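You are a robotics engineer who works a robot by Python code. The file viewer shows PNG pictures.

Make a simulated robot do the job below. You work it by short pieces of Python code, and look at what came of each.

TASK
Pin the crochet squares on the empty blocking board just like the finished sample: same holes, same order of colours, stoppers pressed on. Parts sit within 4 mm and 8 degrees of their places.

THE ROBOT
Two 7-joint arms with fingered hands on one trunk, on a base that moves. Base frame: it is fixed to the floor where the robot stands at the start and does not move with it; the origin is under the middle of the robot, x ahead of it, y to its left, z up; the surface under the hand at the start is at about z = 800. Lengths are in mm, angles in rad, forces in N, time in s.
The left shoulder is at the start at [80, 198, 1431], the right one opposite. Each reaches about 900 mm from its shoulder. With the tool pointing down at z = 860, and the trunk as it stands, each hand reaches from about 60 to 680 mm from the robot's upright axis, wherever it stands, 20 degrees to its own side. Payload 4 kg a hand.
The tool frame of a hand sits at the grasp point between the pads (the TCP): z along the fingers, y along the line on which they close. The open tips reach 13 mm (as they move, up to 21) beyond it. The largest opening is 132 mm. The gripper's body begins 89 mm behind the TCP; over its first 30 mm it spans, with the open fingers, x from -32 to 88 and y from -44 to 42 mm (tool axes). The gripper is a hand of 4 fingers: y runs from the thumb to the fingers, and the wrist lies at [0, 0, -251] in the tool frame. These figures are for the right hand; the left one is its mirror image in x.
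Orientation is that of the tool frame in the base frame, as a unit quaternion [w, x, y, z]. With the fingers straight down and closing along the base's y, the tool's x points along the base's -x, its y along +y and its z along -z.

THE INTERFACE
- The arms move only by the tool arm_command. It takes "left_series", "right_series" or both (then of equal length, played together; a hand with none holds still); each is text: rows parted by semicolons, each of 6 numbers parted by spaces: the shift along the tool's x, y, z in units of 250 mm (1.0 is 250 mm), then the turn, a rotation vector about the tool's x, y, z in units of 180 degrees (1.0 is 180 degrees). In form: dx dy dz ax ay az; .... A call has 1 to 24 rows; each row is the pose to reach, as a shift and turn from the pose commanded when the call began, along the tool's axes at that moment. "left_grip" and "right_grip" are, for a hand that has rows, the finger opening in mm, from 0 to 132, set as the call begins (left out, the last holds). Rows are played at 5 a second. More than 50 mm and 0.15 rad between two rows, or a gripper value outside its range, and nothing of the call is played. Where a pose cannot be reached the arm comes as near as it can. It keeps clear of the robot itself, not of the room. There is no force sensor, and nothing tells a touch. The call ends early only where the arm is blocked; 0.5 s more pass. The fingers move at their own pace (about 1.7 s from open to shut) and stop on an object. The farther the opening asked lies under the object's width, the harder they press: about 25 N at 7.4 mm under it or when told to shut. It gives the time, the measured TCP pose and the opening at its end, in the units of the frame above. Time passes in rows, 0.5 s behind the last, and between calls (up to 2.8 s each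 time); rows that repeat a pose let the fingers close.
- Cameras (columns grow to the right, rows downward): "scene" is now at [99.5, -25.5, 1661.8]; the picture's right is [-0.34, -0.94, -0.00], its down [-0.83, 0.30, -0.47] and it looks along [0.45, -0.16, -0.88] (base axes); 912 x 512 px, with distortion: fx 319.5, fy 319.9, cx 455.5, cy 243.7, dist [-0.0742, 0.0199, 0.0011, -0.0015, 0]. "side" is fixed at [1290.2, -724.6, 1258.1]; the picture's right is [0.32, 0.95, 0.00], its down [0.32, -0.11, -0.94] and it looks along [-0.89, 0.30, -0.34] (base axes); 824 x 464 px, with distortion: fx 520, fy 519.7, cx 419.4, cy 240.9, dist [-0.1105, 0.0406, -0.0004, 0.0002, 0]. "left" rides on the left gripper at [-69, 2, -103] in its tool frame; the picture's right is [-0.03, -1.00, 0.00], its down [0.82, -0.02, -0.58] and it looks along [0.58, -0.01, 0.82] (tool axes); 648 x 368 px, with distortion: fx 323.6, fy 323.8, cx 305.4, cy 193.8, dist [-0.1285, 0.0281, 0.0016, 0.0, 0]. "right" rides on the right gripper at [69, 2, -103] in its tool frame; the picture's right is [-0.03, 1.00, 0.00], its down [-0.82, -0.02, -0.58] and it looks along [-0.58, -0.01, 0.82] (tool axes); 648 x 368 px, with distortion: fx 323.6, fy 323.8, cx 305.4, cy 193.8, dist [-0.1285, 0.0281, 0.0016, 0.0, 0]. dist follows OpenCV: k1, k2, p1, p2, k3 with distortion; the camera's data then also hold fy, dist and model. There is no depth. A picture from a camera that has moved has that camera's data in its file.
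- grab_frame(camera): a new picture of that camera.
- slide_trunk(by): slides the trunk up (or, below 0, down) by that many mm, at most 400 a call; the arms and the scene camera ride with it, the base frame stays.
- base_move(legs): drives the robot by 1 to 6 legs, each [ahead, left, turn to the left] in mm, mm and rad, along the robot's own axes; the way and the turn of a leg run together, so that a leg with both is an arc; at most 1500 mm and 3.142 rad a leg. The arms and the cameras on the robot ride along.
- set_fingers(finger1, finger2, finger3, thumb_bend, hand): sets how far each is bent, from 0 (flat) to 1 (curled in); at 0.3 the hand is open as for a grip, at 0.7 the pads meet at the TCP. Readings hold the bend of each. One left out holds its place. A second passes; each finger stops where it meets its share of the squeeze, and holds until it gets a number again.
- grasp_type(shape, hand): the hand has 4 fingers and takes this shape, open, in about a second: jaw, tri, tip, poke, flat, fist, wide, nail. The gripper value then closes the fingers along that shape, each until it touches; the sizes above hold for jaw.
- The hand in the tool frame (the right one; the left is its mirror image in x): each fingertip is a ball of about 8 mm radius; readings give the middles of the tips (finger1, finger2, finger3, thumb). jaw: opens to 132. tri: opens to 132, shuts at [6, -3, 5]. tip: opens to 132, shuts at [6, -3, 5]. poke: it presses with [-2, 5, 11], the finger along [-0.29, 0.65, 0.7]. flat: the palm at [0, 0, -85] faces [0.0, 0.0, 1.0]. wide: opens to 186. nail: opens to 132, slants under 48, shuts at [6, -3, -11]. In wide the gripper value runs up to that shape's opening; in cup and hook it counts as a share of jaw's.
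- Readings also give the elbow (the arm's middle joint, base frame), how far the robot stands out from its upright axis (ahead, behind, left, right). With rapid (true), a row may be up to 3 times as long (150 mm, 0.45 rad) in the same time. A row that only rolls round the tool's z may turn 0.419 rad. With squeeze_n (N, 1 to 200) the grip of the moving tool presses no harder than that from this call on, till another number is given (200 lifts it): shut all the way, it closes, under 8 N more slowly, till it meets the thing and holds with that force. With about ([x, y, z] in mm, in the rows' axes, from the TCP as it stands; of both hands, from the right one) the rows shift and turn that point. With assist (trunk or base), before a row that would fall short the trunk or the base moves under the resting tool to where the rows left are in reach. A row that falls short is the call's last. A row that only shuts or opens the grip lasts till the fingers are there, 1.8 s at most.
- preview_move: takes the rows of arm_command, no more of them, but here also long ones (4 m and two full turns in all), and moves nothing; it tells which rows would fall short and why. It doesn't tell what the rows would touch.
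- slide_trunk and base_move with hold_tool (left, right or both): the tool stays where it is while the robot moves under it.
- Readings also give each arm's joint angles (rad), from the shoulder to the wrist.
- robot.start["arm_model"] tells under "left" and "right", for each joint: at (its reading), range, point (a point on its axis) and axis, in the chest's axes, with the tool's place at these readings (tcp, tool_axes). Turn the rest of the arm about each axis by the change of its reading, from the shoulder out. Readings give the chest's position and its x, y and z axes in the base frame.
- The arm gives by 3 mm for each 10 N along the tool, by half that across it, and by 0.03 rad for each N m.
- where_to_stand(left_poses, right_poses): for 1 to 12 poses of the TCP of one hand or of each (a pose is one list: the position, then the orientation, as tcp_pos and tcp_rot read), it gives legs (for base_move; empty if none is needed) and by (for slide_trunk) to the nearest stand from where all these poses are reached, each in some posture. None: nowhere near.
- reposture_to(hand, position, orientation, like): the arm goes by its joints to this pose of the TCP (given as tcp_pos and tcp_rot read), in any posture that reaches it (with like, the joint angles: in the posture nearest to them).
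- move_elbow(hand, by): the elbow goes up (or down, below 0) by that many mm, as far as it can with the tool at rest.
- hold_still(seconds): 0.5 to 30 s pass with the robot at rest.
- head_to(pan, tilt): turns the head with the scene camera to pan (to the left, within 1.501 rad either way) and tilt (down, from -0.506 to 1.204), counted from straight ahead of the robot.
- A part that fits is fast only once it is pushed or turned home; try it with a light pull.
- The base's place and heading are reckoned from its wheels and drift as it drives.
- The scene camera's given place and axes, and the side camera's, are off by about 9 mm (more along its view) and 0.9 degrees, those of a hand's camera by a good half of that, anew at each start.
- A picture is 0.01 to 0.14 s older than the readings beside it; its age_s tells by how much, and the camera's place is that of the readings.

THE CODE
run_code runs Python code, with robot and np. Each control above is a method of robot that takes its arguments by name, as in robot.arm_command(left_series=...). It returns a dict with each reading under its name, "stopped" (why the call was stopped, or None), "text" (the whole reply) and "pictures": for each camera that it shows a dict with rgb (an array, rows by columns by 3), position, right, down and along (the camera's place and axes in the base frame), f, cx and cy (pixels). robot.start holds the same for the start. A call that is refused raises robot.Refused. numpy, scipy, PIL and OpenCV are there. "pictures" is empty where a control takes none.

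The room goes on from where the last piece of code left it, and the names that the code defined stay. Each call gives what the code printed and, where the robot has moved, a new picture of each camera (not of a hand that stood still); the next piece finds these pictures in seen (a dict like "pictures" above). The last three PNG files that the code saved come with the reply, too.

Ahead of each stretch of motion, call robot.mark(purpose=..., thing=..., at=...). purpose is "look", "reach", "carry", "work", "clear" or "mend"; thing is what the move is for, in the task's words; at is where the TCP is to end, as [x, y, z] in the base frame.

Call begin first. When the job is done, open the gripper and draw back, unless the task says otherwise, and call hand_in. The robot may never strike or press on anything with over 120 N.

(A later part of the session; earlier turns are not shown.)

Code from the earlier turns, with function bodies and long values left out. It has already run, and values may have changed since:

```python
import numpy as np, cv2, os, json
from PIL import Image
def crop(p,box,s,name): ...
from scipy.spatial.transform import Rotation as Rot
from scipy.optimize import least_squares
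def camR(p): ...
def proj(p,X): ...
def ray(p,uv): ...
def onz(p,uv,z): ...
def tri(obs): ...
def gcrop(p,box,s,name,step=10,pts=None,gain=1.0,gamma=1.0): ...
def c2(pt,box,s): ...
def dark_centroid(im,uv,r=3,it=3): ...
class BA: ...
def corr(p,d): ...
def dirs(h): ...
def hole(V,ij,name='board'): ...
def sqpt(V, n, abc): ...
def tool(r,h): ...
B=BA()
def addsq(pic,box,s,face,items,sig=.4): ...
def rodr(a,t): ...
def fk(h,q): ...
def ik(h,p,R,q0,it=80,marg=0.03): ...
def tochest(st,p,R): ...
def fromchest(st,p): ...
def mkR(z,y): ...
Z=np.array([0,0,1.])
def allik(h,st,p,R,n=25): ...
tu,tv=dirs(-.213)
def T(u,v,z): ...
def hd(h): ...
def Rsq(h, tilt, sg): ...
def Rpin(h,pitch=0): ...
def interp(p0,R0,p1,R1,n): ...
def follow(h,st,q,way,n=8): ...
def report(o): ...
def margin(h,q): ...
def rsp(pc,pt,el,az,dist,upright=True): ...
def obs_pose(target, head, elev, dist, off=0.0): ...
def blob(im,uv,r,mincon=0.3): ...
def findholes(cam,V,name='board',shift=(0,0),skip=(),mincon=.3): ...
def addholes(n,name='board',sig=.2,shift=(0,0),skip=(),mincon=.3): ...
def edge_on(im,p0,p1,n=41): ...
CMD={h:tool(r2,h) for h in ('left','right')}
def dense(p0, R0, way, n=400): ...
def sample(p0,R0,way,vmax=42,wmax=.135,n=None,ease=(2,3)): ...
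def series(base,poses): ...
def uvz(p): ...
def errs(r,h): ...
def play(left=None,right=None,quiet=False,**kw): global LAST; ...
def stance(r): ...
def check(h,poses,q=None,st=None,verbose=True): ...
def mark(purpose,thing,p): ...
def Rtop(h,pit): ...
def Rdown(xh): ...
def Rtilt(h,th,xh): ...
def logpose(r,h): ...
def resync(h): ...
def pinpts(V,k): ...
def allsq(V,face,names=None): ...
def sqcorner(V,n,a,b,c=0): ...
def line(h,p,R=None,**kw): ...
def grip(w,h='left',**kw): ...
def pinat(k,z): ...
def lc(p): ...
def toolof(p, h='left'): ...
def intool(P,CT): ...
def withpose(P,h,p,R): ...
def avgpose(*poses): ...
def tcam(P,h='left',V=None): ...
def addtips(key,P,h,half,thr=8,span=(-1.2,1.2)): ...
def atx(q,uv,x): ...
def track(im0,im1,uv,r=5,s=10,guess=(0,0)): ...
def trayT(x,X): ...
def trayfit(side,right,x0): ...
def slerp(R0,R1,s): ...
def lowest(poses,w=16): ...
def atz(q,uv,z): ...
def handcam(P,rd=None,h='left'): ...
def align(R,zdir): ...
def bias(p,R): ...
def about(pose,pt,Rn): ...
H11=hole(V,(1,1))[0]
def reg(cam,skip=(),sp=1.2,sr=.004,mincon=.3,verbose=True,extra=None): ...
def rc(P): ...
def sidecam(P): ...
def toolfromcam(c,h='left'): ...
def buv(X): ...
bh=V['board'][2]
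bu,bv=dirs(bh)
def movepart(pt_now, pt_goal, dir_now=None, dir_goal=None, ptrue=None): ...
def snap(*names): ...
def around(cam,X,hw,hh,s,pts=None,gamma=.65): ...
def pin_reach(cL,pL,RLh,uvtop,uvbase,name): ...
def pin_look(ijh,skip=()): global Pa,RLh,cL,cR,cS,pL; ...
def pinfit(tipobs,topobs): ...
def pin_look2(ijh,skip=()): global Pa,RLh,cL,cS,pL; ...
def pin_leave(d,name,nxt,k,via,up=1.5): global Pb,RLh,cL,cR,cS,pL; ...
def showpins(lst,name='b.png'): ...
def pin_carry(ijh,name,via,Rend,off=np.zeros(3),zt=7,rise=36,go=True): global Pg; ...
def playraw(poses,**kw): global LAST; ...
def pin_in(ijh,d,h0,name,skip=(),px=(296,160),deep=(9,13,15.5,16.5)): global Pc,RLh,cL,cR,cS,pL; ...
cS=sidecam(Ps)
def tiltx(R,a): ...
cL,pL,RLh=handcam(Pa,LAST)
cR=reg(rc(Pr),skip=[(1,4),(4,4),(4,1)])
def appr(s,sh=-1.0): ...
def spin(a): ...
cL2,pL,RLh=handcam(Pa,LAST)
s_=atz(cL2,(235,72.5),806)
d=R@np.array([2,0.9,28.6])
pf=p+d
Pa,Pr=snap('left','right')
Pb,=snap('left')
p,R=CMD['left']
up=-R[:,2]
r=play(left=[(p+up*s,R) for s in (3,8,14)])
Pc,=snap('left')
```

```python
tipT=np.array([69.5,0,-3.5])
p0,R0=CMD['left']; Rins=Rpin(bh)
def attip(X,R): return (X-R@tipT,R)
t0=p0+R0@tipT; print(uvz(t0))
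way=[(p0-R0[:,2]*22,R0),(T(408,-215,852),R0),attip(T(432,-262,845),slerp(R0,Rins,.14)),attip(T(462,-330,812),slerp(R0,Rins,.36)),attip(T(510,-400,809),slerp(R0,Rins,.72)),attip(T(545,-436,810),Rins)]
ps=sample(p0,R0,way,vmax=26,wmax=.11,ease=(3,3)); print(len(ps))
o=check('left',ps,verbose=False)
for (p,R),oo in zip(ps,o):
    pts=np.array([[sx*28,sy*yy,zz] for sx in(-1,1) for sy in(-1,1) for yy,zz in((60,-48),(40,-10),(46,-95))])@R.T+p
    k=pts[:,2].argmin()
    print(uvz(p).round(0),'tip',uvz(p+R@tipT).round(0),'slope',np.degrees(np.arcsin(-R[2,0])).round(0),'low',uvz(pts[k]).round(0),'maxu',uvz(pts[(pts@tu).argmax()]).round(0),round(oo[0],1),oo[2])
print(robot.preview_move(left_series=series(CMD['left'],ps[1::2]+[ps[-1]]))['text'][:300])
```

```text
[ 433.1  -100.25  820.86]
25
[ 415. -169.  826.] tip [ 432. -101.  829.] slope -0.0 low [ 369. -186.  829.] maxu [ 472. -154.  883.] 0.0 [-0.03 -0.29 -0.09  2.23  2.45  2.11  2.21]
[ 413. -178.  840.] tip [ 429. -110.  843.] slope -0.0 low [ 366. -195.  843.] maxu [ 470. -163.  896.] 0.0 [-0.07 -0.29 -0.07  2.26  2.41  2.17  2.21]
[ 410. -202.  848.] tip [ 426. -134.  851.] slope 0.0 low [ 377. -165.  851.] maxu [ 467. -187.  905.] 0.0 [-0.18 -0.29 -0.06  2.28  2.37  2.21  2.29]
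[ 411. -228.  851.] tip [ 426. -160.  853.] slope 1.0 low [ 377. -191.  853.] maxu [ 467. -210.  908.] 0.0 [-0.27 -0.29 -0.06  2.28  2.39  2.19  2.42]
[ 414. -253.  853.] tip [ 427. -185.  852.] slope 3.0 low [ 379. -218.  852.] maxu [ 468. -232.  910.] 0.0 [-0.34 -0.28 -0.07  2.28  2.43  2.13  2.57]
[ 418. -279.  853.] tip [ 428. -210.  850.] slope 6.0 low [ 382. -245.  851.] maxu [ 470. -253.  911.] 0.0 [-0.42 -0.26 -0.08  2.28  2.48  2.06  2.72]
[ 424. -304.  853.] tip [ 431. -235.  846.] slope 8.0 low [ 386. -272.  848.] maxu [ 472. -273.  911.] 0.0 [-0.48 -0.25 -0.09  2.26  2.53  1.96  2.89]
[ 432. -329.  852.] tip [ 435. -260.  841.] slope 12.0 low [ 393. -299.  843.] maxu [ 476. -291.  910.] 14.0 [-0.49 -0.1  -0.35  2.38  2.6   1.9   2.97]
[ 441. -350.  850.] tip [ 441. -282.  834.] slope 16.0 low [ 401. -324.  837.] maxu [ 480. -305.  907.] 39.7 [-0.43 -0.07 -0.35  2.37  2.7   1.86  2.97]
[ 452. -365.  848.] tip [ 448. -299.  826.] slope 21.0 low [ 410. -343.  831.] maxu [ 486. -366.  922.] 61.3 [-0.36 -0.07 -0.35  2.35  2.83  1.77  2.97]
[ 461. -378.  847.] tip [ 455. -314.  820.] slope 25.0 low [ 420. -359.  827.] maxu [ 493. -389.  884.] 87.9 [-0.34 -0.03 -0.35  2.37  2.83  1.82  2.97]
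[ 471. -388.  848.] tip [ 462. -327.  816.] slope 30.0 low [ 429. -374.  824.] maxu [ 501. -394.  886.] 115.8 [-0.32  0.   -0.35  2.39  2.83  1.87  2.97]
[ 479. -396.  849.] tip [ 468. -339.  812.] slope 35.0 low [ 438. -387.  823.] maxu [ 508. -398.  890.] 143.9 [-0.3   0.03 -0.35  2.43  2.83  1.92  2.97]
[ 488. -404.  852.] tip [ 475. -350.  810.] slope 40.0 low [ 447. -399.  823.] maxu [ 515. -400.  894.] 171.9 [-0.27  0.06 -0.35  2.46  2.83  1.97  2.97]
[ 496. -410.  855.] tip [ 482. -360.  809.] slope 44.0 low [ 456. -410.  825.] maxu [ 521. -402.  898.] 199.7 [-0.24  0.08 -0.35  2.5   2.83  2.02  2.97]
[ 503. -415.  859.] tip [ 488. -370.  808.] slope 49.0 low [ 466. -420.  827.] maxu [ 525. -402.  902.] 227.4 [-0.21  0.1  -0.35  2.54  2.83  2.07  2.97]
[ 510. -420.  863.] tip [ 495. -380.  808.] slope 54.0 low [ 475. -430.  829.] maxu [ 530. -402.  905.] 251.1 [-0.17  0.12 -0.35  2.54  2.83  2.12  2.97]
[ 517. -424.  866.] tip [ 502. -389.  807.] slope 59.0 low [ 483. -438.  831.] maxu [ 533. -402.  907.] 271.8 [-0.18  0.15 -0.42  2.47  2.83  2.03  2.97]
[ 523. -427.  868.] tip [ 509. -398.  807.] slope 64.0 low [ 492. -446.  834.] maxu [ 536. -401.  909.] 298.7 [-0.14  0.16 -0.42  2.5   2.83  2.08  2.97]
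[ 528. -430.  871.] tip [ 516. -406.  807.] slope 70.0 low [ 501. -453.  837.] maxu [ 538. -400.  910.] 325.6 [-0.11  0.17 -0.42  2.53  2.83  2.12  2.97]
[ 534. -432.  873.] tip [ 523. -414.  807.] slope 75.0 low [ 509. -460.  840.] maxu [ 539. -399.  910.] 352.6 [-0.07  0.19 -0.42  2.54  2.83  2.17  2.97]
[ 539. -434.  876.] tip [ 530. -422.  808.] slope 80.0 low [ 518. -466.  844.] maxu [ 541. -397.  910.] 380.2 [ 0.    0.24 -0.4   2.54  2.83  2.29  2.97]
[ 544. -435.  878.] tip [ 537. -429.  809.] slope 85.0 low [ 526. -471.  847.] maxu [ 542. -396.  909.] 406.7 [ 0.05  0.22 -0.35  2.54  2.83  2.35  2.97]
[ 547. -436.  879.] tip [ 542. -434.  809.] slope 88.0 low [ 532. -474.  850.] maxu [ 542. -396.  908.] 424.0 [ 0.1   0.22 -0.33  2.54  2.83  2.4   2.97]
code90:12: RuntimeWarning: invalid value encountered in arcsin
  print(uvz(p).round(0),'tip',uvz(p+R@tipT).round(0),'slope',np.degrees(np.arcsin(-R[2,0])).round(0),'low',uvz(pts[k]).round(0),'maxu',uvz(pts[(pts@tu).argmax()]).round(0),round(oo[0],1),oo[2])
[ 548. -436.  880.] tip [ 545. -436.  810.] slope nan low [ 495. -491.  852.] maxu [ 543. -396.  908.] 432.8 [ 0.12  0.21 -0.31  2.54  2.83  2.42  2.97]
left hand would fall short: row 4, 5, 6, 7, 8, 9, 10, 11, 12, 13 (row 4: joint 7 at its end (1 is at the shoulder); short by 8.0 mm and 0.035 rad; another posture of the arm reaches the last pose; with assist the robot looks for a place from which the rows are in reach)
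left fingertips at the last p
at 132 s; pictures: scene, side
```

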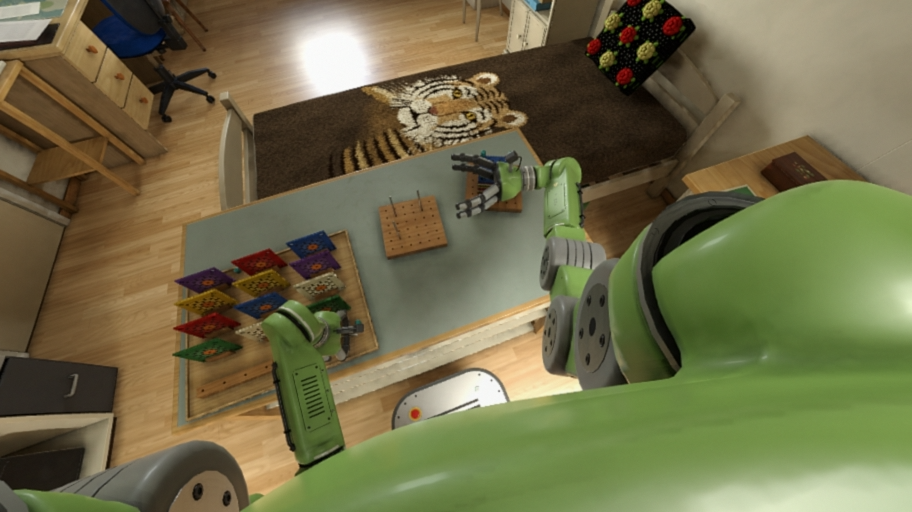

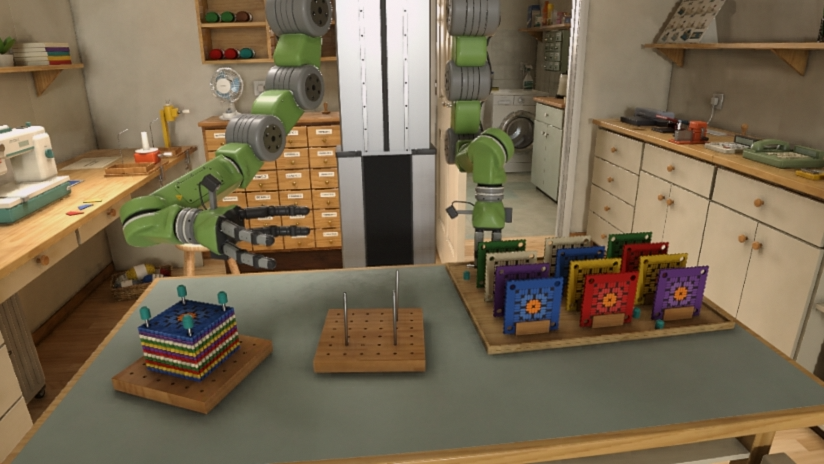

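```python
h0=np.arctan2(R0[1,0],R0[0,0]); print(np.degrees(h0+.213))
pS=T(440,-325,846)
Rl=lambda h:Rot.from_rotvec(-tv*np.radians(0)).as_matrix()@Rdown(h)
A=sample(p0,R0,[(p0-R0[:,2]*22,R0),(T(408,-215,850),R0),(T(420,-280,848),slerp(R0,Rl(h0-.2),.6)),(pS,Rl(h0-.25))],vmax=30,wmax=.12,ease=(3,2))
hs=np.interp(np.cumsum([.5,.9]+[1]*7+[.9,.6]),[0,9.9],[h0-.25,bh+np.pi-2*np.pi+.42])
print(np.diff(np.r_[h0-.25,hs]).round(2))
Bq=[(pS,Rl(h)) for h in hs]
R1=Bq[-1][1]
C=sample(pS,R1,[attip(T(395,-335,815),slerp(R1,Rins,.25)),attip(T(460,-390,809),slerp(R1,Rins,.65)),attip(T(545,-436,810),Rins)],vmax=26,wmax=.12,ease=(2,3))
ps=A+Bq+C; print(len(A),len(Bq),len(C))
o=check('left',ps,verbose=False)
for (p,R),oo in zip(ps,o):
    pts=np.array([[sx*28,sy*yy,zz] for sx in(-1,1) for sy in(-1,1) for yy,zz in((60,-48),(40,-10),(46,-95))])@R.T+p
    k=pts[:,2].argmin()
    print(uvz(p).round(0),'tip',uvz(p+R@tipT).round(0),'slope',np.degrees(np.arcsin(np.clip(-R[2,0],-1,1))).round(0),'low',uvz(pts[k]).round(0),'maxu',uvz(pts[(pts@tu).argmax()]).round(0),round(oo[0],1),oo[2])
print(robot.preview_move(left_series=series(CMD['left'],ps[1::2]+[ps[-1]]))['text'][:300])
```

```text
75.93856050049052
[-0.2  -0.35 -0.39 -0.39 -0.39 -0.39 -0.39 -0.39 -0.39 -0.35 -0.24]
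8 11 15
[ 415. -169.  826.] tip [ 432. -101.  830.] slope 0.0 low [ 369. -186.  830.] maxu [ 472. -154.  883.] 0.0 [-0.03 -0.29 -0.09  2.23  2.45  2.11  2.21]
[ 412. -180.  840.] tip [ 429. -112.  844.] slope -0.0 low [ 366. -197.  844.] maxu [ 469. -165.  897.] 0.0 [-0.08 -0.29 -0.07  2.26  2.41  2.18  2.22]
[ 410. -206.  847.] tip [ 427. -138.  851.] slope -0.0 low [ 363. -223.  851.] maxu [ 467. -192.  904.] 0.0 [-0.2  -0.29 -0.06  2.27  2.36  2.22  2.3 ]
[ 412. -233.  849.] tip [ 431. -166.  853.] slope -0.0 low [ 365. -249.  854.] maxu [ 471. -221.  905.] 0.0 [-0.31 -0.25 -0.05  2.24  2.3   2.29  2.32]
[ 417. -260.  849.] tip [ 439. -194.  852.] slope -0.0 low [ 369. -274.  855.] maxu [ 478. -252.  902.] 0.0 [-0.39 -0.18 -0.03  2.17  2.23  2.38  2.3 ]
[ 425. -287.  848.] tip [ 451. -222.  851.] slope -0.0 low [ 377. -297.  855.] maxu [ 488. -283.  899.] 0.0 [-0.46 -0.1  -0.02  2.09  2.18  2.46  2.25]
[ 435. -312.  847.] tip [ 465. -250.  850.] slope -0.0 low [ 386. -320.  856.] maxu [ 500. -314.  896.] 0.0 [-0.52 -0.02 -0.02  1.99  2.14  2.52  2.19]
[ 440. -325.  846.] tip [ 473. -264.  850.] slope -0.0 low [ 391. -331.  856.] maxu [ 506. -329.  894.] 0.0 [-0.54  0.02 -0.02  1.94  2.12  2.54  2.16]
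[ 440. -325.  846.] tip [ 484. -272.  850.] slope -0.0 low [ 391. -321.  856.] maxu [ 504. -342.  894.] 0.0 [-0.54  0.02 -0.01  1.94  2.12  2.54  1.97]
[ 440. -325.  846.] tip [ 500. -290.  850.] slope -0.0 low [ 396. -304.  856.] maxu [ 494. -363.  894.] 0.0 [-0.54  0.01  0.02  1.92  2.13  2.54  1.61]
[ 440. -325.  846.] tip [ 509. -316.  850.] slope -0.0 low [ 407. -289.  856.] maxu [ 476. -381.  894.] 0.1 [-0.54 -0.01  0.04  1.91  2.13  2.54  1.22]
[ 440. -325.  846.] tip [ 507. -343.  850.] slope -0.0 low [ 423. -279.  856.] maxu [ 483. -274.  894.] 0.1 [-0.54 -0.02  0.07  1.89  2.13  2.53  0.83]
[ 440. -325.  846.] tip [ 495. -367.  850.] slope -0.0 low [ 442. -276.  856.] maxu [ 499. -295.  894.] 0.1 [-0.54 -0.04  0.11  1.87  2.14  2.52  0.44]
[ 440. -325.  846.] tip [ 475. -385.  850.] slope -0.0 low [ 461. -281.  856.] maxu [ 506. -319.  894.] 0.1 [-0.54 -0.06  0.14  1.85  2.14  2.52  0.06]
[ 440. -325.  846.] tip [ 449. -394.  850.] slope -0.0 low [ 476. -292.  856.] maxu [ 503. -345.  894.] 0.1 [-0.54 -0.08  0.18  1.83  2.15  2.51 -0.33]
[ 440. -325.  846.] tip [ 422. -392.  850.] slope -0.0 low [ 486. -309.  856.] maxu [ 505. -314.  894.] 0.1 [-0.54 -0.1   0.22  1.81  2.16  2.5  -0.72]
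[ 440. -325.  846.] tip [ 397. -380.  850.] slope -0.0 low [ 489. -327.  856.] maxu [ 505. -340.  894.] 0.1 [-0.54 -0.12  0.26  1.78  2.17  2.49 -1.1 ]
[ 440. -325.  846.] tip [ 381. -362.  850.] slope -0.0 low [ 485. -344.  856.] maxu [ 495. -361.  894.] 0.0 [-0.54 -0.14  0.3   1.76  2.17  2.48 -1.45]
[ 440. -325.  846.] tip [ 374. -347.  850.] slope -0.0 low [ 479. -354.  856.] maxu [ 485. -373.  894.] 0.0 [-0.54 -0.16  0.33  1.74  2.18  2.47 -1.68]
[ 443. -324.  845.] tip [ 376. -345.  844.] slope 3.0 low [ 404. -295.  853.] maxu [ 485. -373.  895.] 0.0 [-0.56 -0.17  0.31  1.78  2.21  2.38 -1.62]
[ 449. -324.  844.] tip [ 382. -344.  835.] slope 10.0 low [ 409. -294.  847.] maxu [ 484. -355.  860.] 0.0 [-0.61 -0.21  0.26  1.86  2.24  2.22 -1.51]
[ 455. -326.  843.] tip [ 389. -344.  827.] slope 16.0 low [ 416. -295.  843.] maxu [ 488. -358.  863.] 0.0 [-0.66 -0.24  0.22  1.91  2.26  2.05 -1.39]
[ 461. -330.  844.] tip [ 398. -346.  820.] slope 23.0 low [ 423. -298.  840.] maxu [ 491. -363.  867.] 0.0 [-0.72 -0.27  0.19  1.94  2.25  1.9  -1.28]
[ 468. -336.  846.] tip [ 407. -350.  815.] slope 30.0 low [ 432. -303.  838.] maxu [ 494. -370.  872.] 0.0 [-0.78 -0.29  0.15  1.96  2.22  1.76 -1.16]
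[ 475. -345.  850.] tip [ 418. -357.  811.] slope 36.0 low [ 441. -311.  838.] maxu [ 497. -380.  878.] 0.0 [-0.85 -0.29  0.12  1.95  2.16  1.64 -1.04]
[ 482. -357.  854.] tip [ 430. -367.  809.] slope 43.0 low [ 450. -321.  839.] maxu [ 500. -392.  884.] 0.0 [-0.92 -0.29  0.09  1.93  2.08  1.53 -0.92]
[ 490. -368.  859.] tip [ 443. -377.  808.] slope 50.0 low [ 462. -332.  841.] maxu [ 504. -405.  890.] 0.0 [-0.98 -0.27  0.06  1.89  1.98  1.44 -0.79]
[ 499. -380.  863.] tip [ 458. -386.  807.] slope 56.0 low [ 474. -343.  842.] maxu [ 508. -417.  895.] 0.0 [-1.02 -0.25  0.03  1.84  1.87  1.36 -0.66]
[ 508. -391.  867.] tip [ 474. -396.  806.] slope 63.0 low [ 486. -353.  843.] maxu [ 512. -429.  899.] 0.0 [-1.05 -0.21 -0.    1.77  1.74  1.28 -0.53]
[ 518. -403.  870.] tip [ 491. -406.  806.] slope 70.0 low [ 500. -364.  845.] maxu [ 519. -361.  898.] 0.0 [-1.07 -0.17 -0.04  1.69  1.59  1.22 -0.39]
[ 528. -414.  874.] tip [ 508. -416.  807.] slope 77.0 low [ 514. -374.  847.] maxu [ 526. -373.  901.] 0.0 [-1.08 -0.11 -0.08  1.6   1.42  1.17 -0.23]
[ 538. -425.  877.] tip [ 526. -426.  808.] slope 83.0 low [ 528. -385.  849.] maxu [ 534. -384.  905.] 0.1 [-1.07 -0.04 -0.12  1.49  1.23  1.15 -0.07]
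[ 545. -433.  879.] tip [ 539. -433.  809.] slope 88.0 low [ 538. -392.  851.] maxu [ 540. -392.  907.] 0.0 [-1.06  0.01 -0.14  1.4   1.1   1.15  0.04]
[ 548. -436.  880.] tip [ 545. -436.  810.] slope 90.0 low [ 495. -491.  852.] maxu [ 543. -396.  908.] 0.0 [-1.05  0.04 -0.16  1.35  1.02  1.16  0.09]
left hand would fall short: row 8, 9, 10, 11, 12, 13, 14, 15, 16, 17, 18 (row 8: joint 7 at its end (1 is at the shoulder); short by 1.0 mm and 2.688 rad; another posture of the arm reaches the last pose; with assist the robot looks for a place from which the rows are in reach)
left fingertips at th
at 132 s; pictures: scene, side
```

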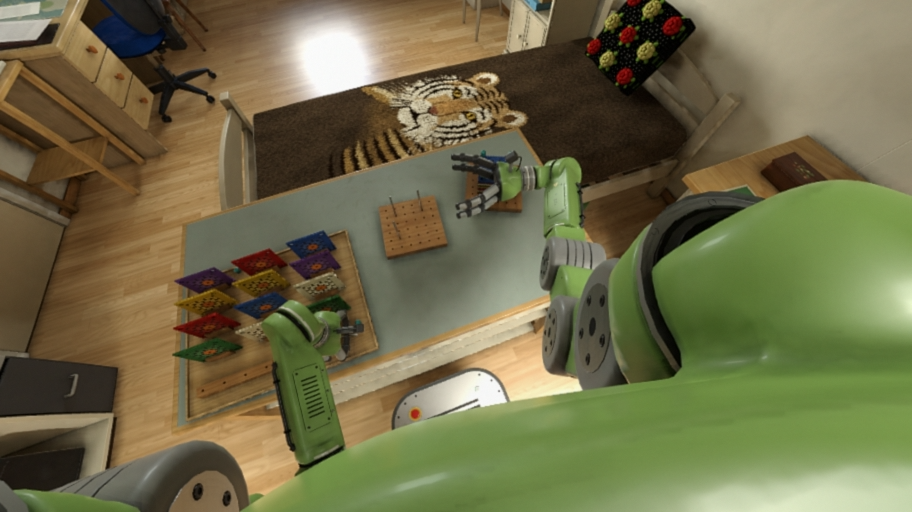

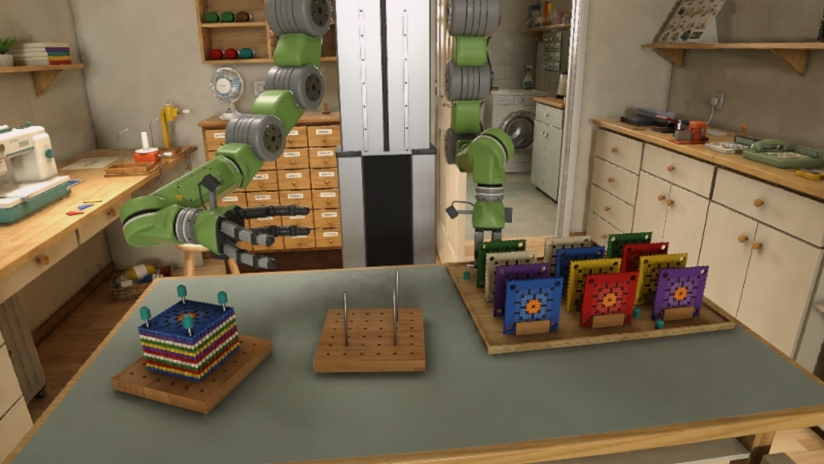

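```python
def series(base,poses):
    p0,R0=base; out=[]; prev=np.zeros(3)
    for p,R in poses:
        w=Rot.from_matrix(R0.T@R).as_rotvec(); a=np.linalg.norm(w)
        if a>1e-6:
            w2=w*(a-2*np.pi)/a
            if np.linalg.norm(w2-prev)<np.linalg.norm(w-prev) and np.linalg.norm(prev)>2: w=w2
        prev=w; out.append(' '.join(f'{x:.6f}' for x in np.r_[R0.T@(p-p0)/250,w/np.pi]))
    return '; '.join(out)
t=robot.preview_move(left_series=series(CMD['left'],ps[1::2]+[ps[-1]]))['text']; print(t[:200])
if t.startswith('every'):
    mark('mend','dropped pin',pS)
    try: r=play(left=A+Bq)
    except robot.Refused as e:
        print('refused',e)
        r=play(left=A+Bq[:2]); r=play(left=Bq[2:])
    print(r['left_fingertips'])
    Pd,=snap('left')
    Image.fromarray(np.hstack([gcrop(P,(240,70,360,330),4,None,10,gamma=.55) for P in (Pc,Pd)])).save('a.png')
```

```text
every row is in reach
left fingertips at the last pose, as now bent (base frame): [[437.0, -530.0, 897.0], [437.0, -530.0, 861.0], [432.0, -546.0, 861.0], [431.0, -545.0, 897.0]]
t=136.7 left uvz [ 439.  -323.1  845.5] err [-1.   1.9 -0.5] [ 1. -2.  0.] w 0.0 q [-0.536, -0.222, 0.442, 1.686, 2.194, 2.45, -1.665] chest 1350.6
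[[-17.9, 6.8, -10.2], [17.6, 8.3, -9.8], [17.3, -7.9, -10.5], [-17.5, -7.9, -10.6]]
at 137 s; pictures: scene, left, side, a.png
```

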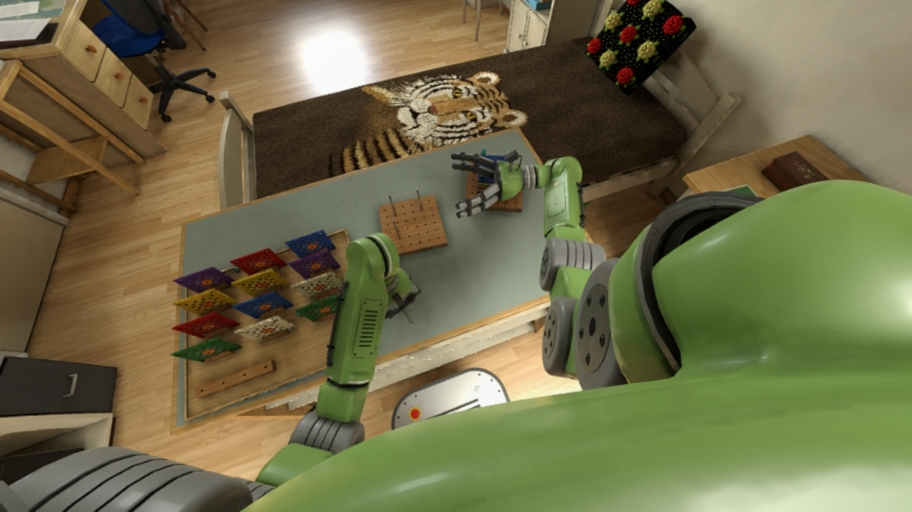

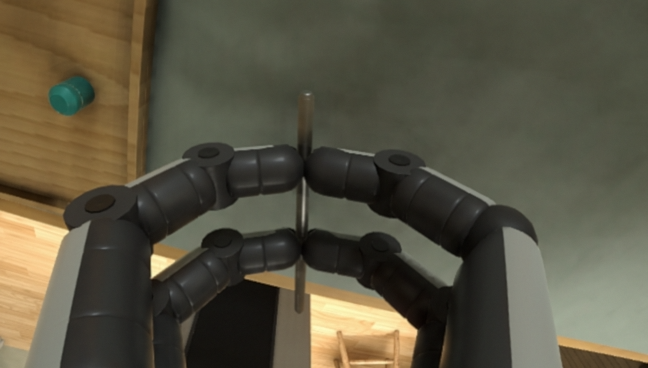

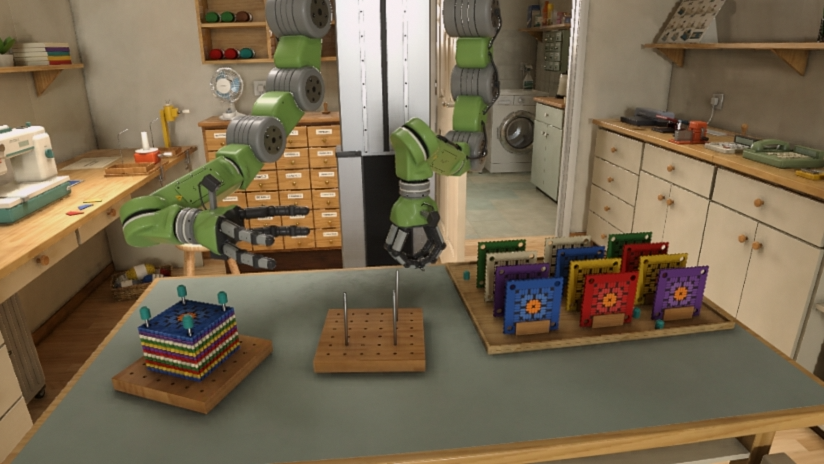

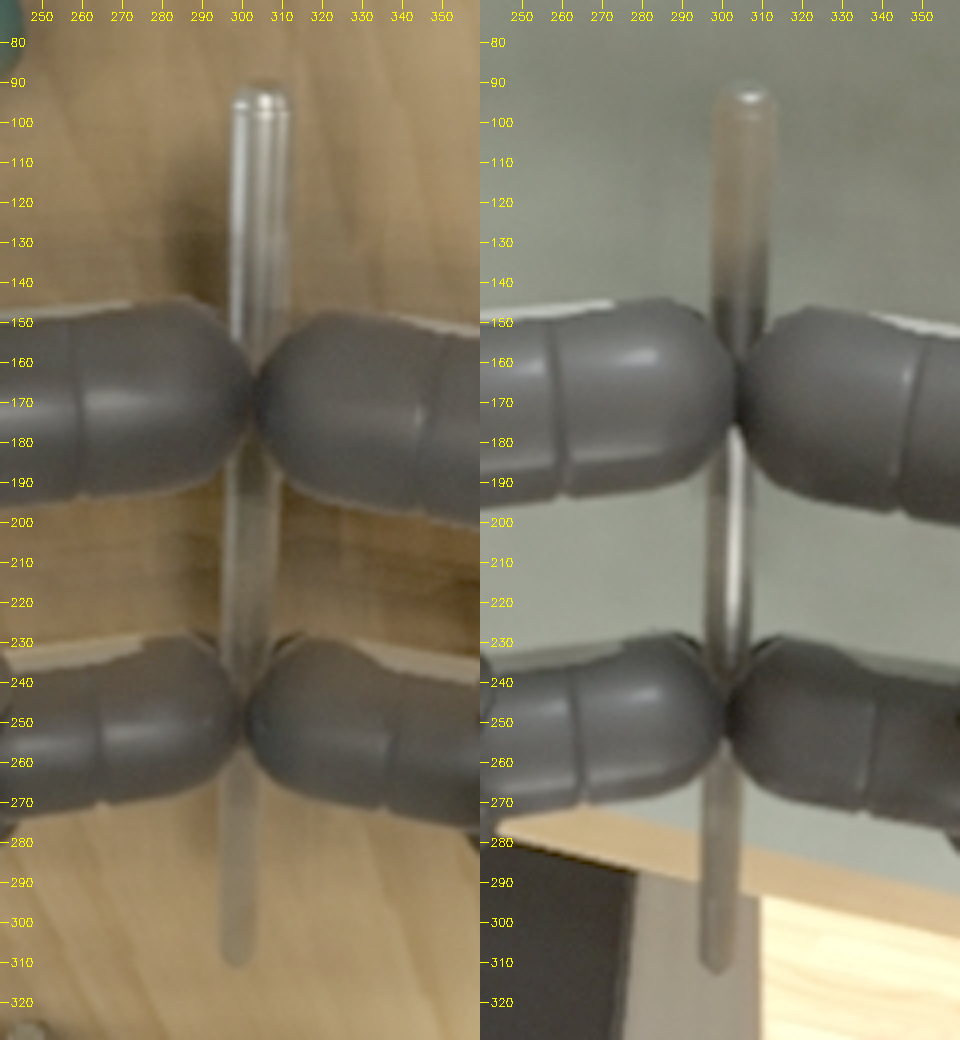

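```python
C=sample(*CMD['left'],[attip(T(395,-335,816),slerp(R1,Rins,.25)),attip(T(460,-390,811),slerp(R1,Rins,.65)),attip(T(545,-436,811),Rins)],vmax=26,wmax=.12,ease=(2,3))
t=robot.preview_move(left_series=series(CMD['left'],C))['text']; print(t[:30])
mark('mend','dropped pin',C[-1][0]); r=play(left=C); print(r['left_fingertips'])
Pe,=snap('left')
Image.fromarray(np.hstack([gcrop(P,(240,70,360,330),4,None,10,gamma=.55) for P in (Pd,Pe)])).save('a.png')
```

```text
every row is in reach
left fin
t=140.0 left uvz [ 548.1 -435.3  879.9] err [-0.4  1.1 -0.6] [1. 1. 1.] w 0.0 q [-1.051, -0.019, -0.073, 1.34, 1.03, 1.152, 0.079] chest 1350.6
[[-18.0, 7.4, -10.1], [17.7, 6.7, -10.8], [17.4, -7.0, -10.6], [-17.5, -7.9, -10.6]]
at 140 s; pictures: scene, left, side, a.png
```

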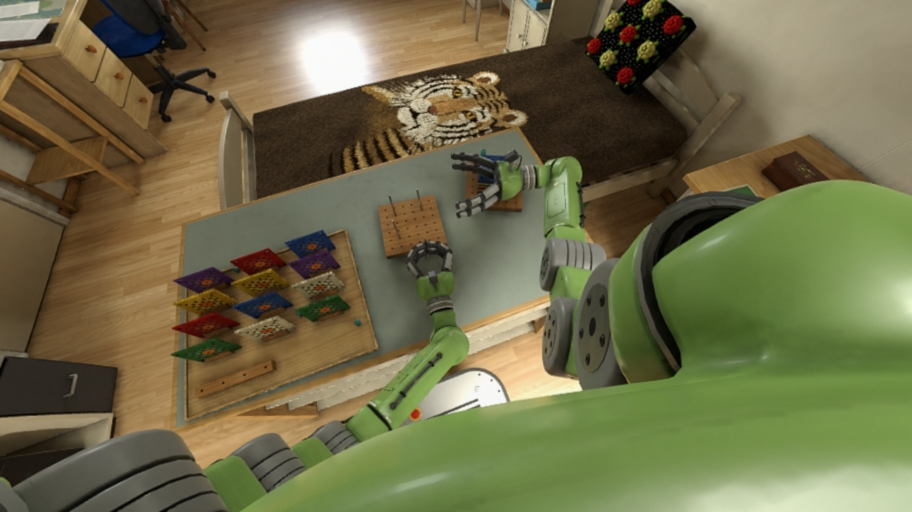

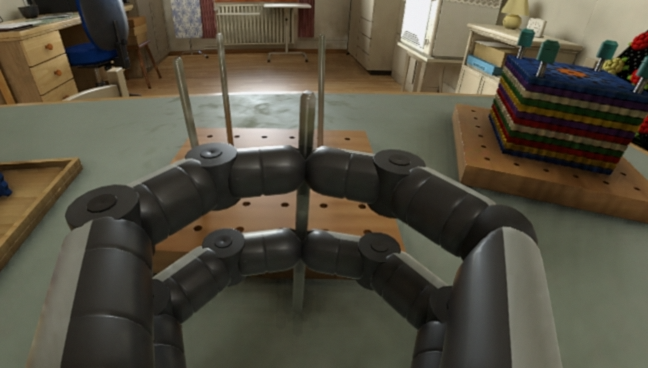

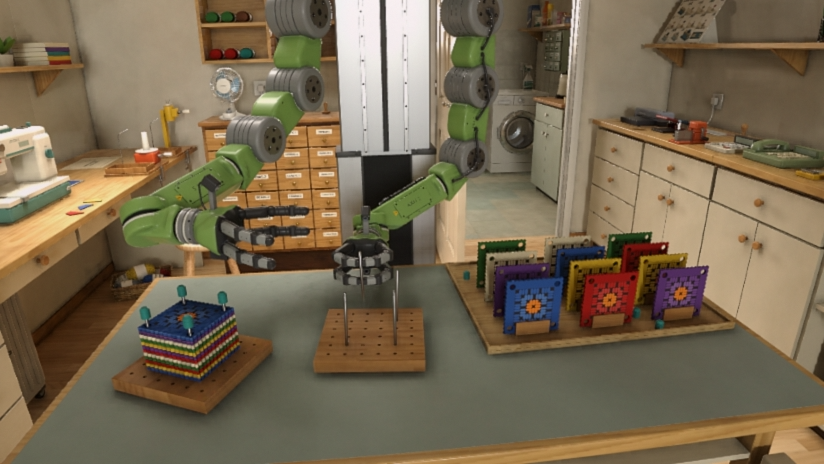

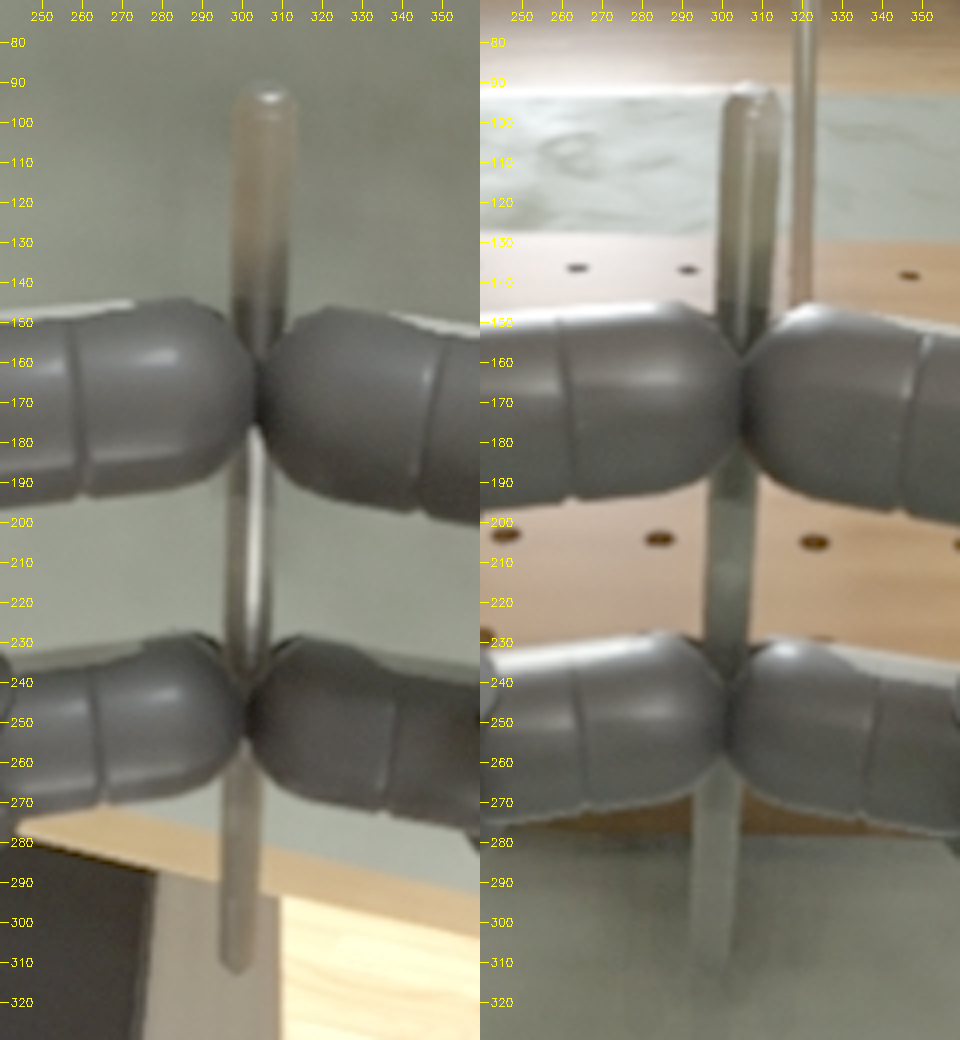

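```python
p,R=CMD['left']; tipT=np.array([69.8,1.0,-3.5])
goal=attip(H11+Z*5-T(0,1.2,0),Rins)
ps=sample(p,R,[(p+Z*24+bu*5,R),(goal[0]+Z*5-bu*15,R),goal],vmax=24,ease=(2,3))
print([uvz(a+b@tipT).round(0) for a,b in ps])
mark('carry','fourth pin',goal[0]); r=play(left=ps)
def pin_look3():
    global cL,cR,cS,pL,RLh,Pa
    Pa,Pr,Ps=snap('left','right','side'); sk=[(1,1),(1,4),(4,4),(4,1)]
    cR=reg(rc(Pr),skip=sk); cL=reg(lc(Pa),skip=sk); cS=sidecam(Ps); pL,RLh=toolfromcam(cL)
    print('tool-cmd',uvz(pL-CMD['left'][0]))
    tip=pL+RLh@tipT; top=pL+RLh@topT; print('nominal tip',buv(tip)-buv(H11))
    a=np.hstack([around(c,tip,16,16,14,[H11,tip]) for c in (cL,cR,cS)]); b=np.hstack([around(c,top,16,16,14,[top]) for c in (cL,cR,cS)])
    Image.fromarray(np.vstack([a,b])).save('a.png')
topT=np.array([-40.2,-1,-3.5]); pin_look3()
```

```text
[array([ 548., -436.,  820.]), array([ 562., -440.,  831.]), array([ 580., -447.,  832.]), array([ 599., -453.,  830.]), array([ 611., -456.,  827.]), array([ 617., -457.,  825.])]
t=141.7 left uvz [ 619.9 -458.1  893.9] err [-0.6 -0.2 -1.1] [-0.  1.  2.] w 0.0 q [-0.906, 0.147, -0.065, 1.192, 1.031, 0.984, 0.143] chest 1350.2
reg n 22 rms 0.075 d [-0.3  0.6  1.4] [ 1.9 -1.8 -0.4]
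reg n 6 rms 0.0725 d [-1.3  1.6 -1.4] [ 4.2 -1.3  0.3]
tool-cmd [-1.73  0.63 -1.06]
nominal tip [-2.02 -0.75  3.96]
at 142 s; pictures: scene, left, side, a.png
```

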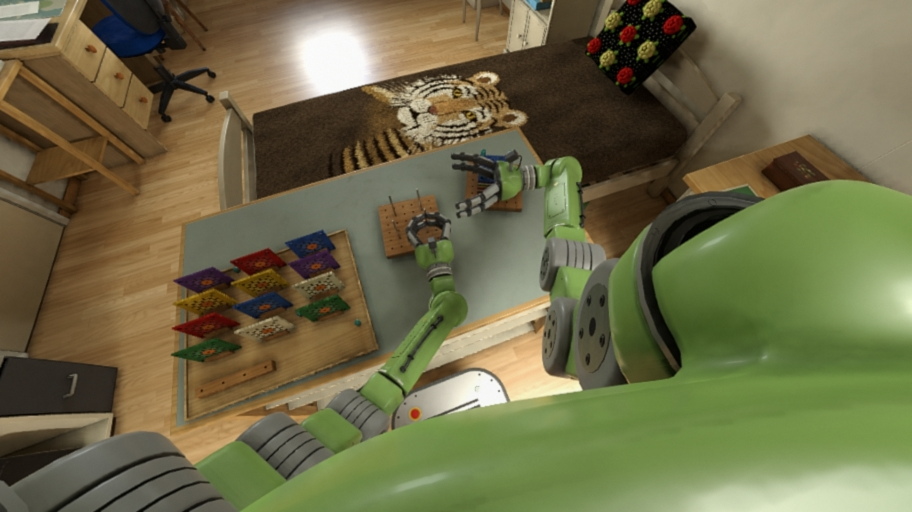

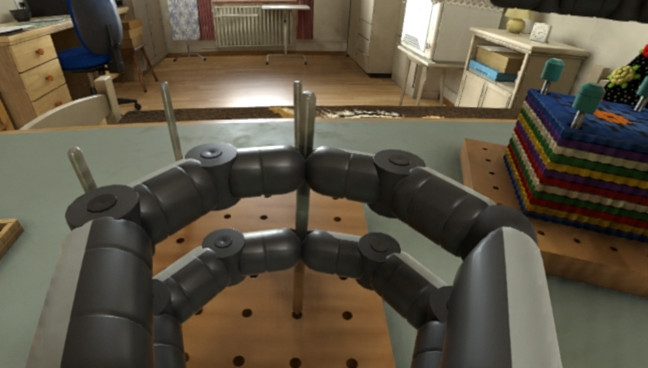

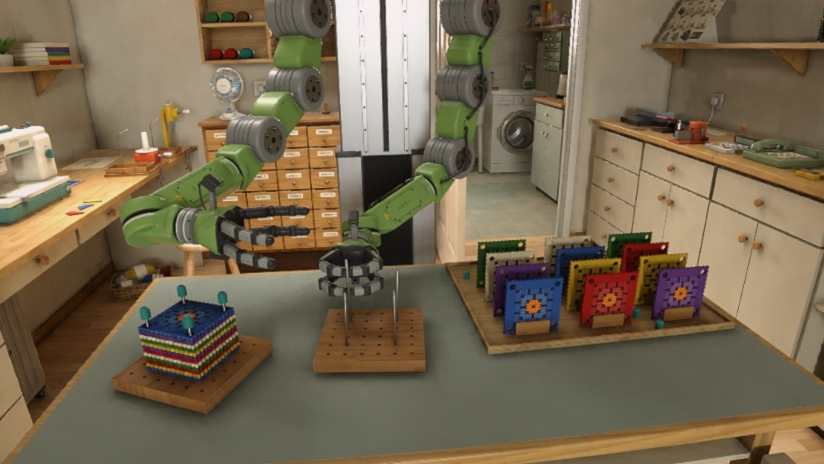

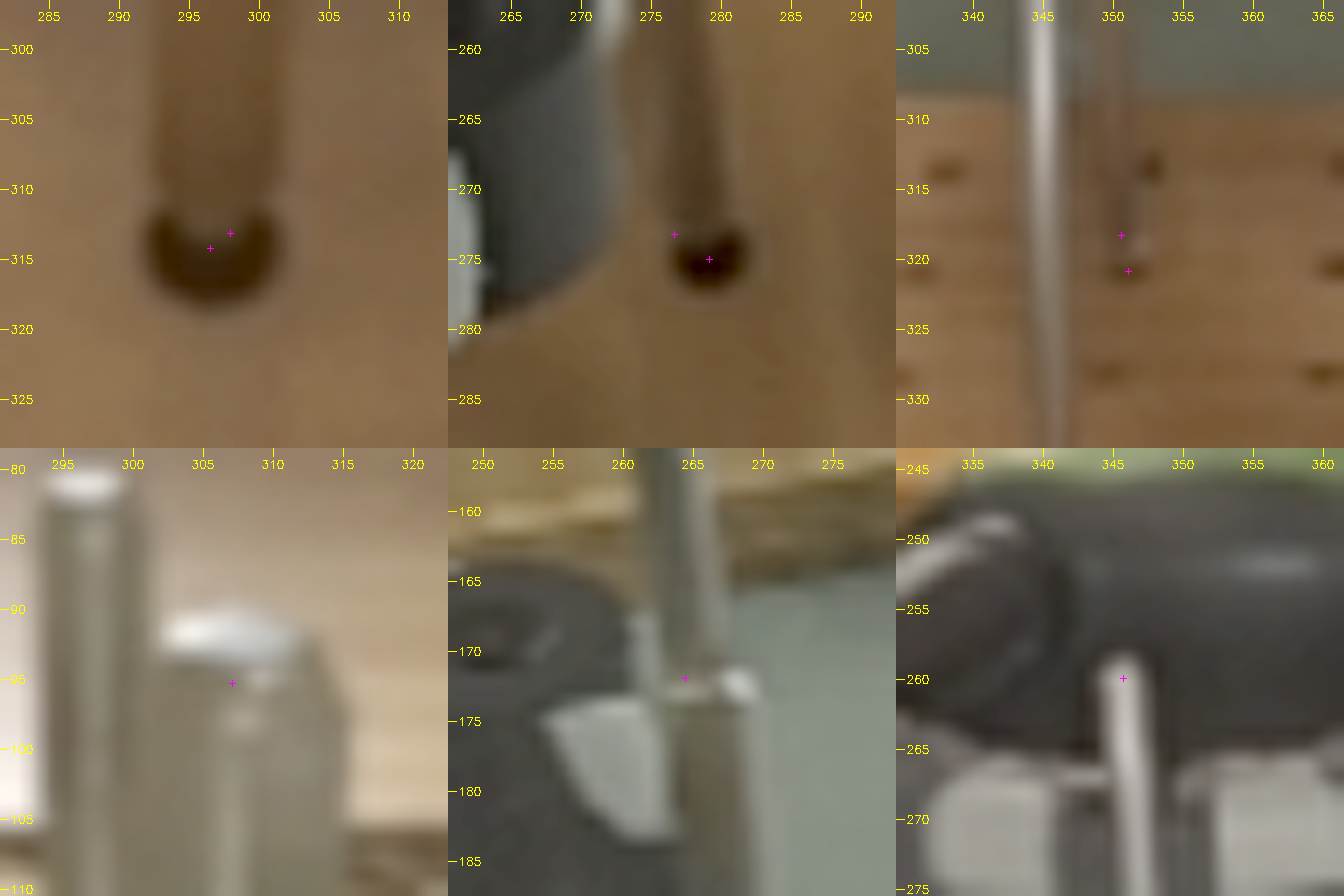

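```python
def pinfit(tipobs,topobs):
    f=lambda x:np.concatenate([(proj(c,x[:3])[0]-u)/s for c,u,s in tipobs]+[(proj(c,x[3:])[0]-u)/s for c,u,s in topobs]+[[(np.linalg.norm(x[:3]-x[3:])-110)/.3]])
    s=least_squares(f,np.r_[pL+RLh@tipT,pL+RLh@topT]); print('res',s.fun.round(1)); return s.x[:3],s.x[3:]
tip,top=pinfit([(cL,(296.8,311.8),.4),(cR,(278.6,272.6),.4),(cS,(350.7,318.5),.6)],[(cL,(307.3,92.0),1.5),(cR,(266.0,172.3),.4),(cS,(345.5,258.8),.5)])
print('tip',buv(tip)-buv(H11),'top',buv(top)-buv(H11)); print('tool',RLh.T@(tip-pL),RLh.T@(top-pL))
```

```text
res [ 0.2 -1.1 -1.8  0.1  0.3  0.3  0.7  1.4 -0.2 -0.8 -0.   2.6  1. ]
tip [-0.86 -0.18  3.81] top [ -0.5   -3.1  114.05]
tool [69.95  1.58 -2.34] [-40.3   -1.36  -2.53]
at 142 s; pictures: none, as the robot has not moved
```

```python
tipT=RLh.T@(tip-pL); topT=RLh.T@(top-pL)
tp=movepart(tip,H11+Z*1.0+bu*.3,top-tip,Z,pL)
mark('carry','fourth pin',tp[0]); play(left=[tp]); pin_look3()
```

```text
t=142.3 left uvz [ 621.  -457.4  890.4] err [-0.5 -1.3 -1.8] [ 3. -1.  0.] w 0.0 q [-0.899, 0.154, -0.075, 1.176, 1.005, 0.984, 0.197] chest 1350.2
reg n 22 rms 0.09 d [-0.2  0.6  1.4] [ 1.9 -1.6 -0.6]
reg n 4 rms 0.0475 d [ 0.8  0.8 -2.1] [ 2.6 -2.1 -0.2]
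tool-cmd [-1.76  0.74 -1.58]
nominal tip [0.49 0.26 0.47]
at 142 s; pictures: scene, left, side, a.png
```

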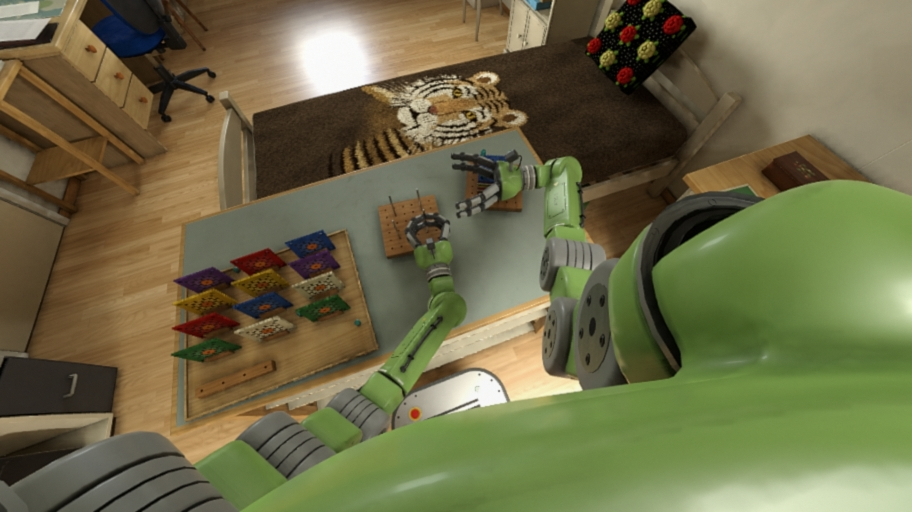

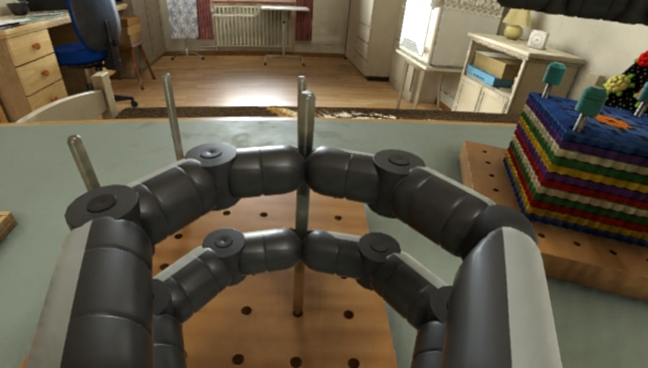

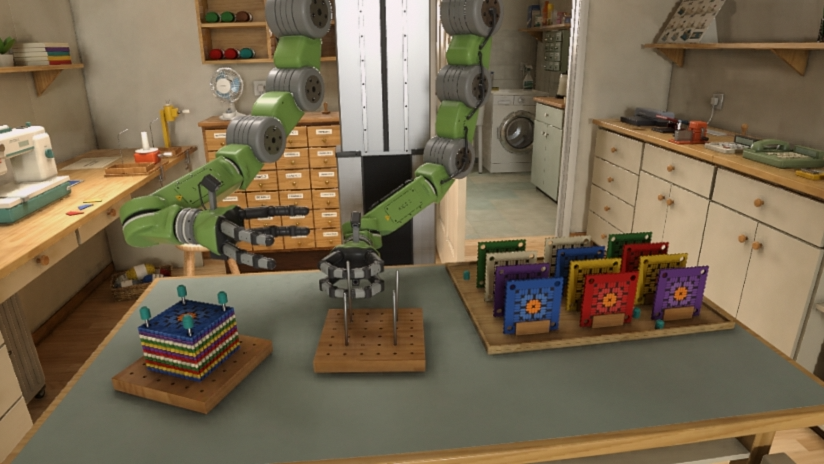

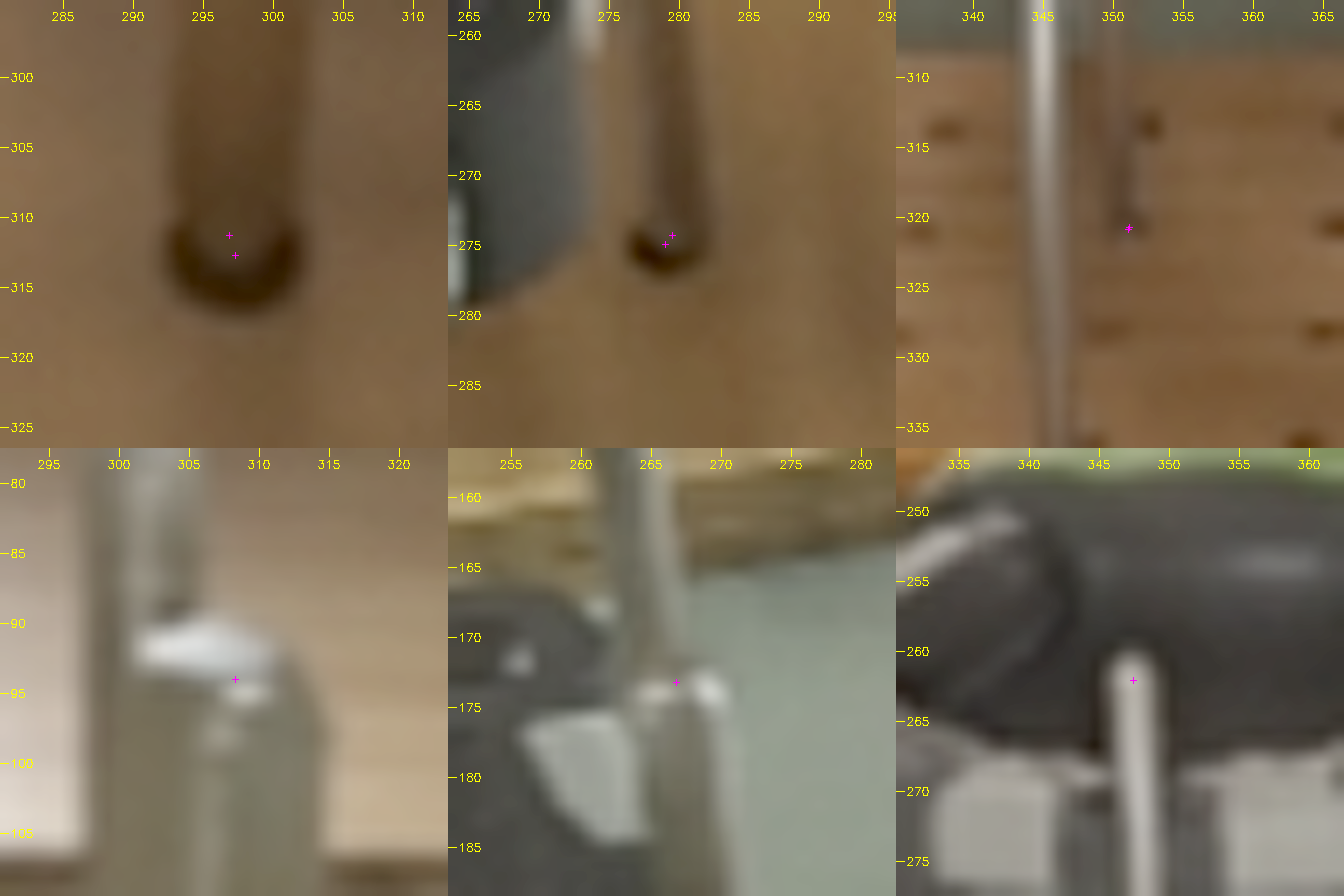

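```python
p,R=CMD['left']; p=p-bu*.7
mark('work','fourth pin',p-Z*17)
play(left=[(p-Z*dz,R) for dz in (0.5,3,6)])
Pb,=snap('left'); u1,sc=track(Pa['rgb'],Pb['rgb'],(309,97),6,10); print('slid',u1-(309,97),sc)
if np.abs(u1-(309,97)).max()<2.5:
    play(left=[(p-Z*dz,R) for dz in (10,14,16,17)])
    pin_look3(); u1,sc=track(Pb['rgb'],Pa['rgb'],(309,97),6,10); print('slid',u1-(309,97),sc)
```

```text
t=143.4 left uvz [ 621.1 -455.3  886. ] err [ 0.2  0.6 -0.2] [ 4. -1. -1.] w 0.0 q [-0.901, 0.164, -0.084, 1.154, 0.984, 0.995, 0.222] chest 1350.2
slid [-0.58  0.17] 0.9856348
t=144.5 left uvz [ 621.7 -455.2  876. ] err [0.8 0.8 0.8] [ 3. -2.  1.] w 0.0 q [-0.901, 0.19, -0.101, 1.103, 0.942, 1.012, 0.272] chest 1350.2
reg n 20 rms 0.0875 d [-0.4  1.6  3.1] [3.  0.5 0.3]
reg n 5 rms 0.045 d [-0.1  1.8 -0.7] [ 3.3 -2.3 -0.5]
tool-cmd [-2.61  1.66 -0.66]
nominal tip [ -1.17   1.11 -15.61]
slid [-0.66  0.26] 0.945956
at 145 s; pictures: scene, left, side, a.png
```

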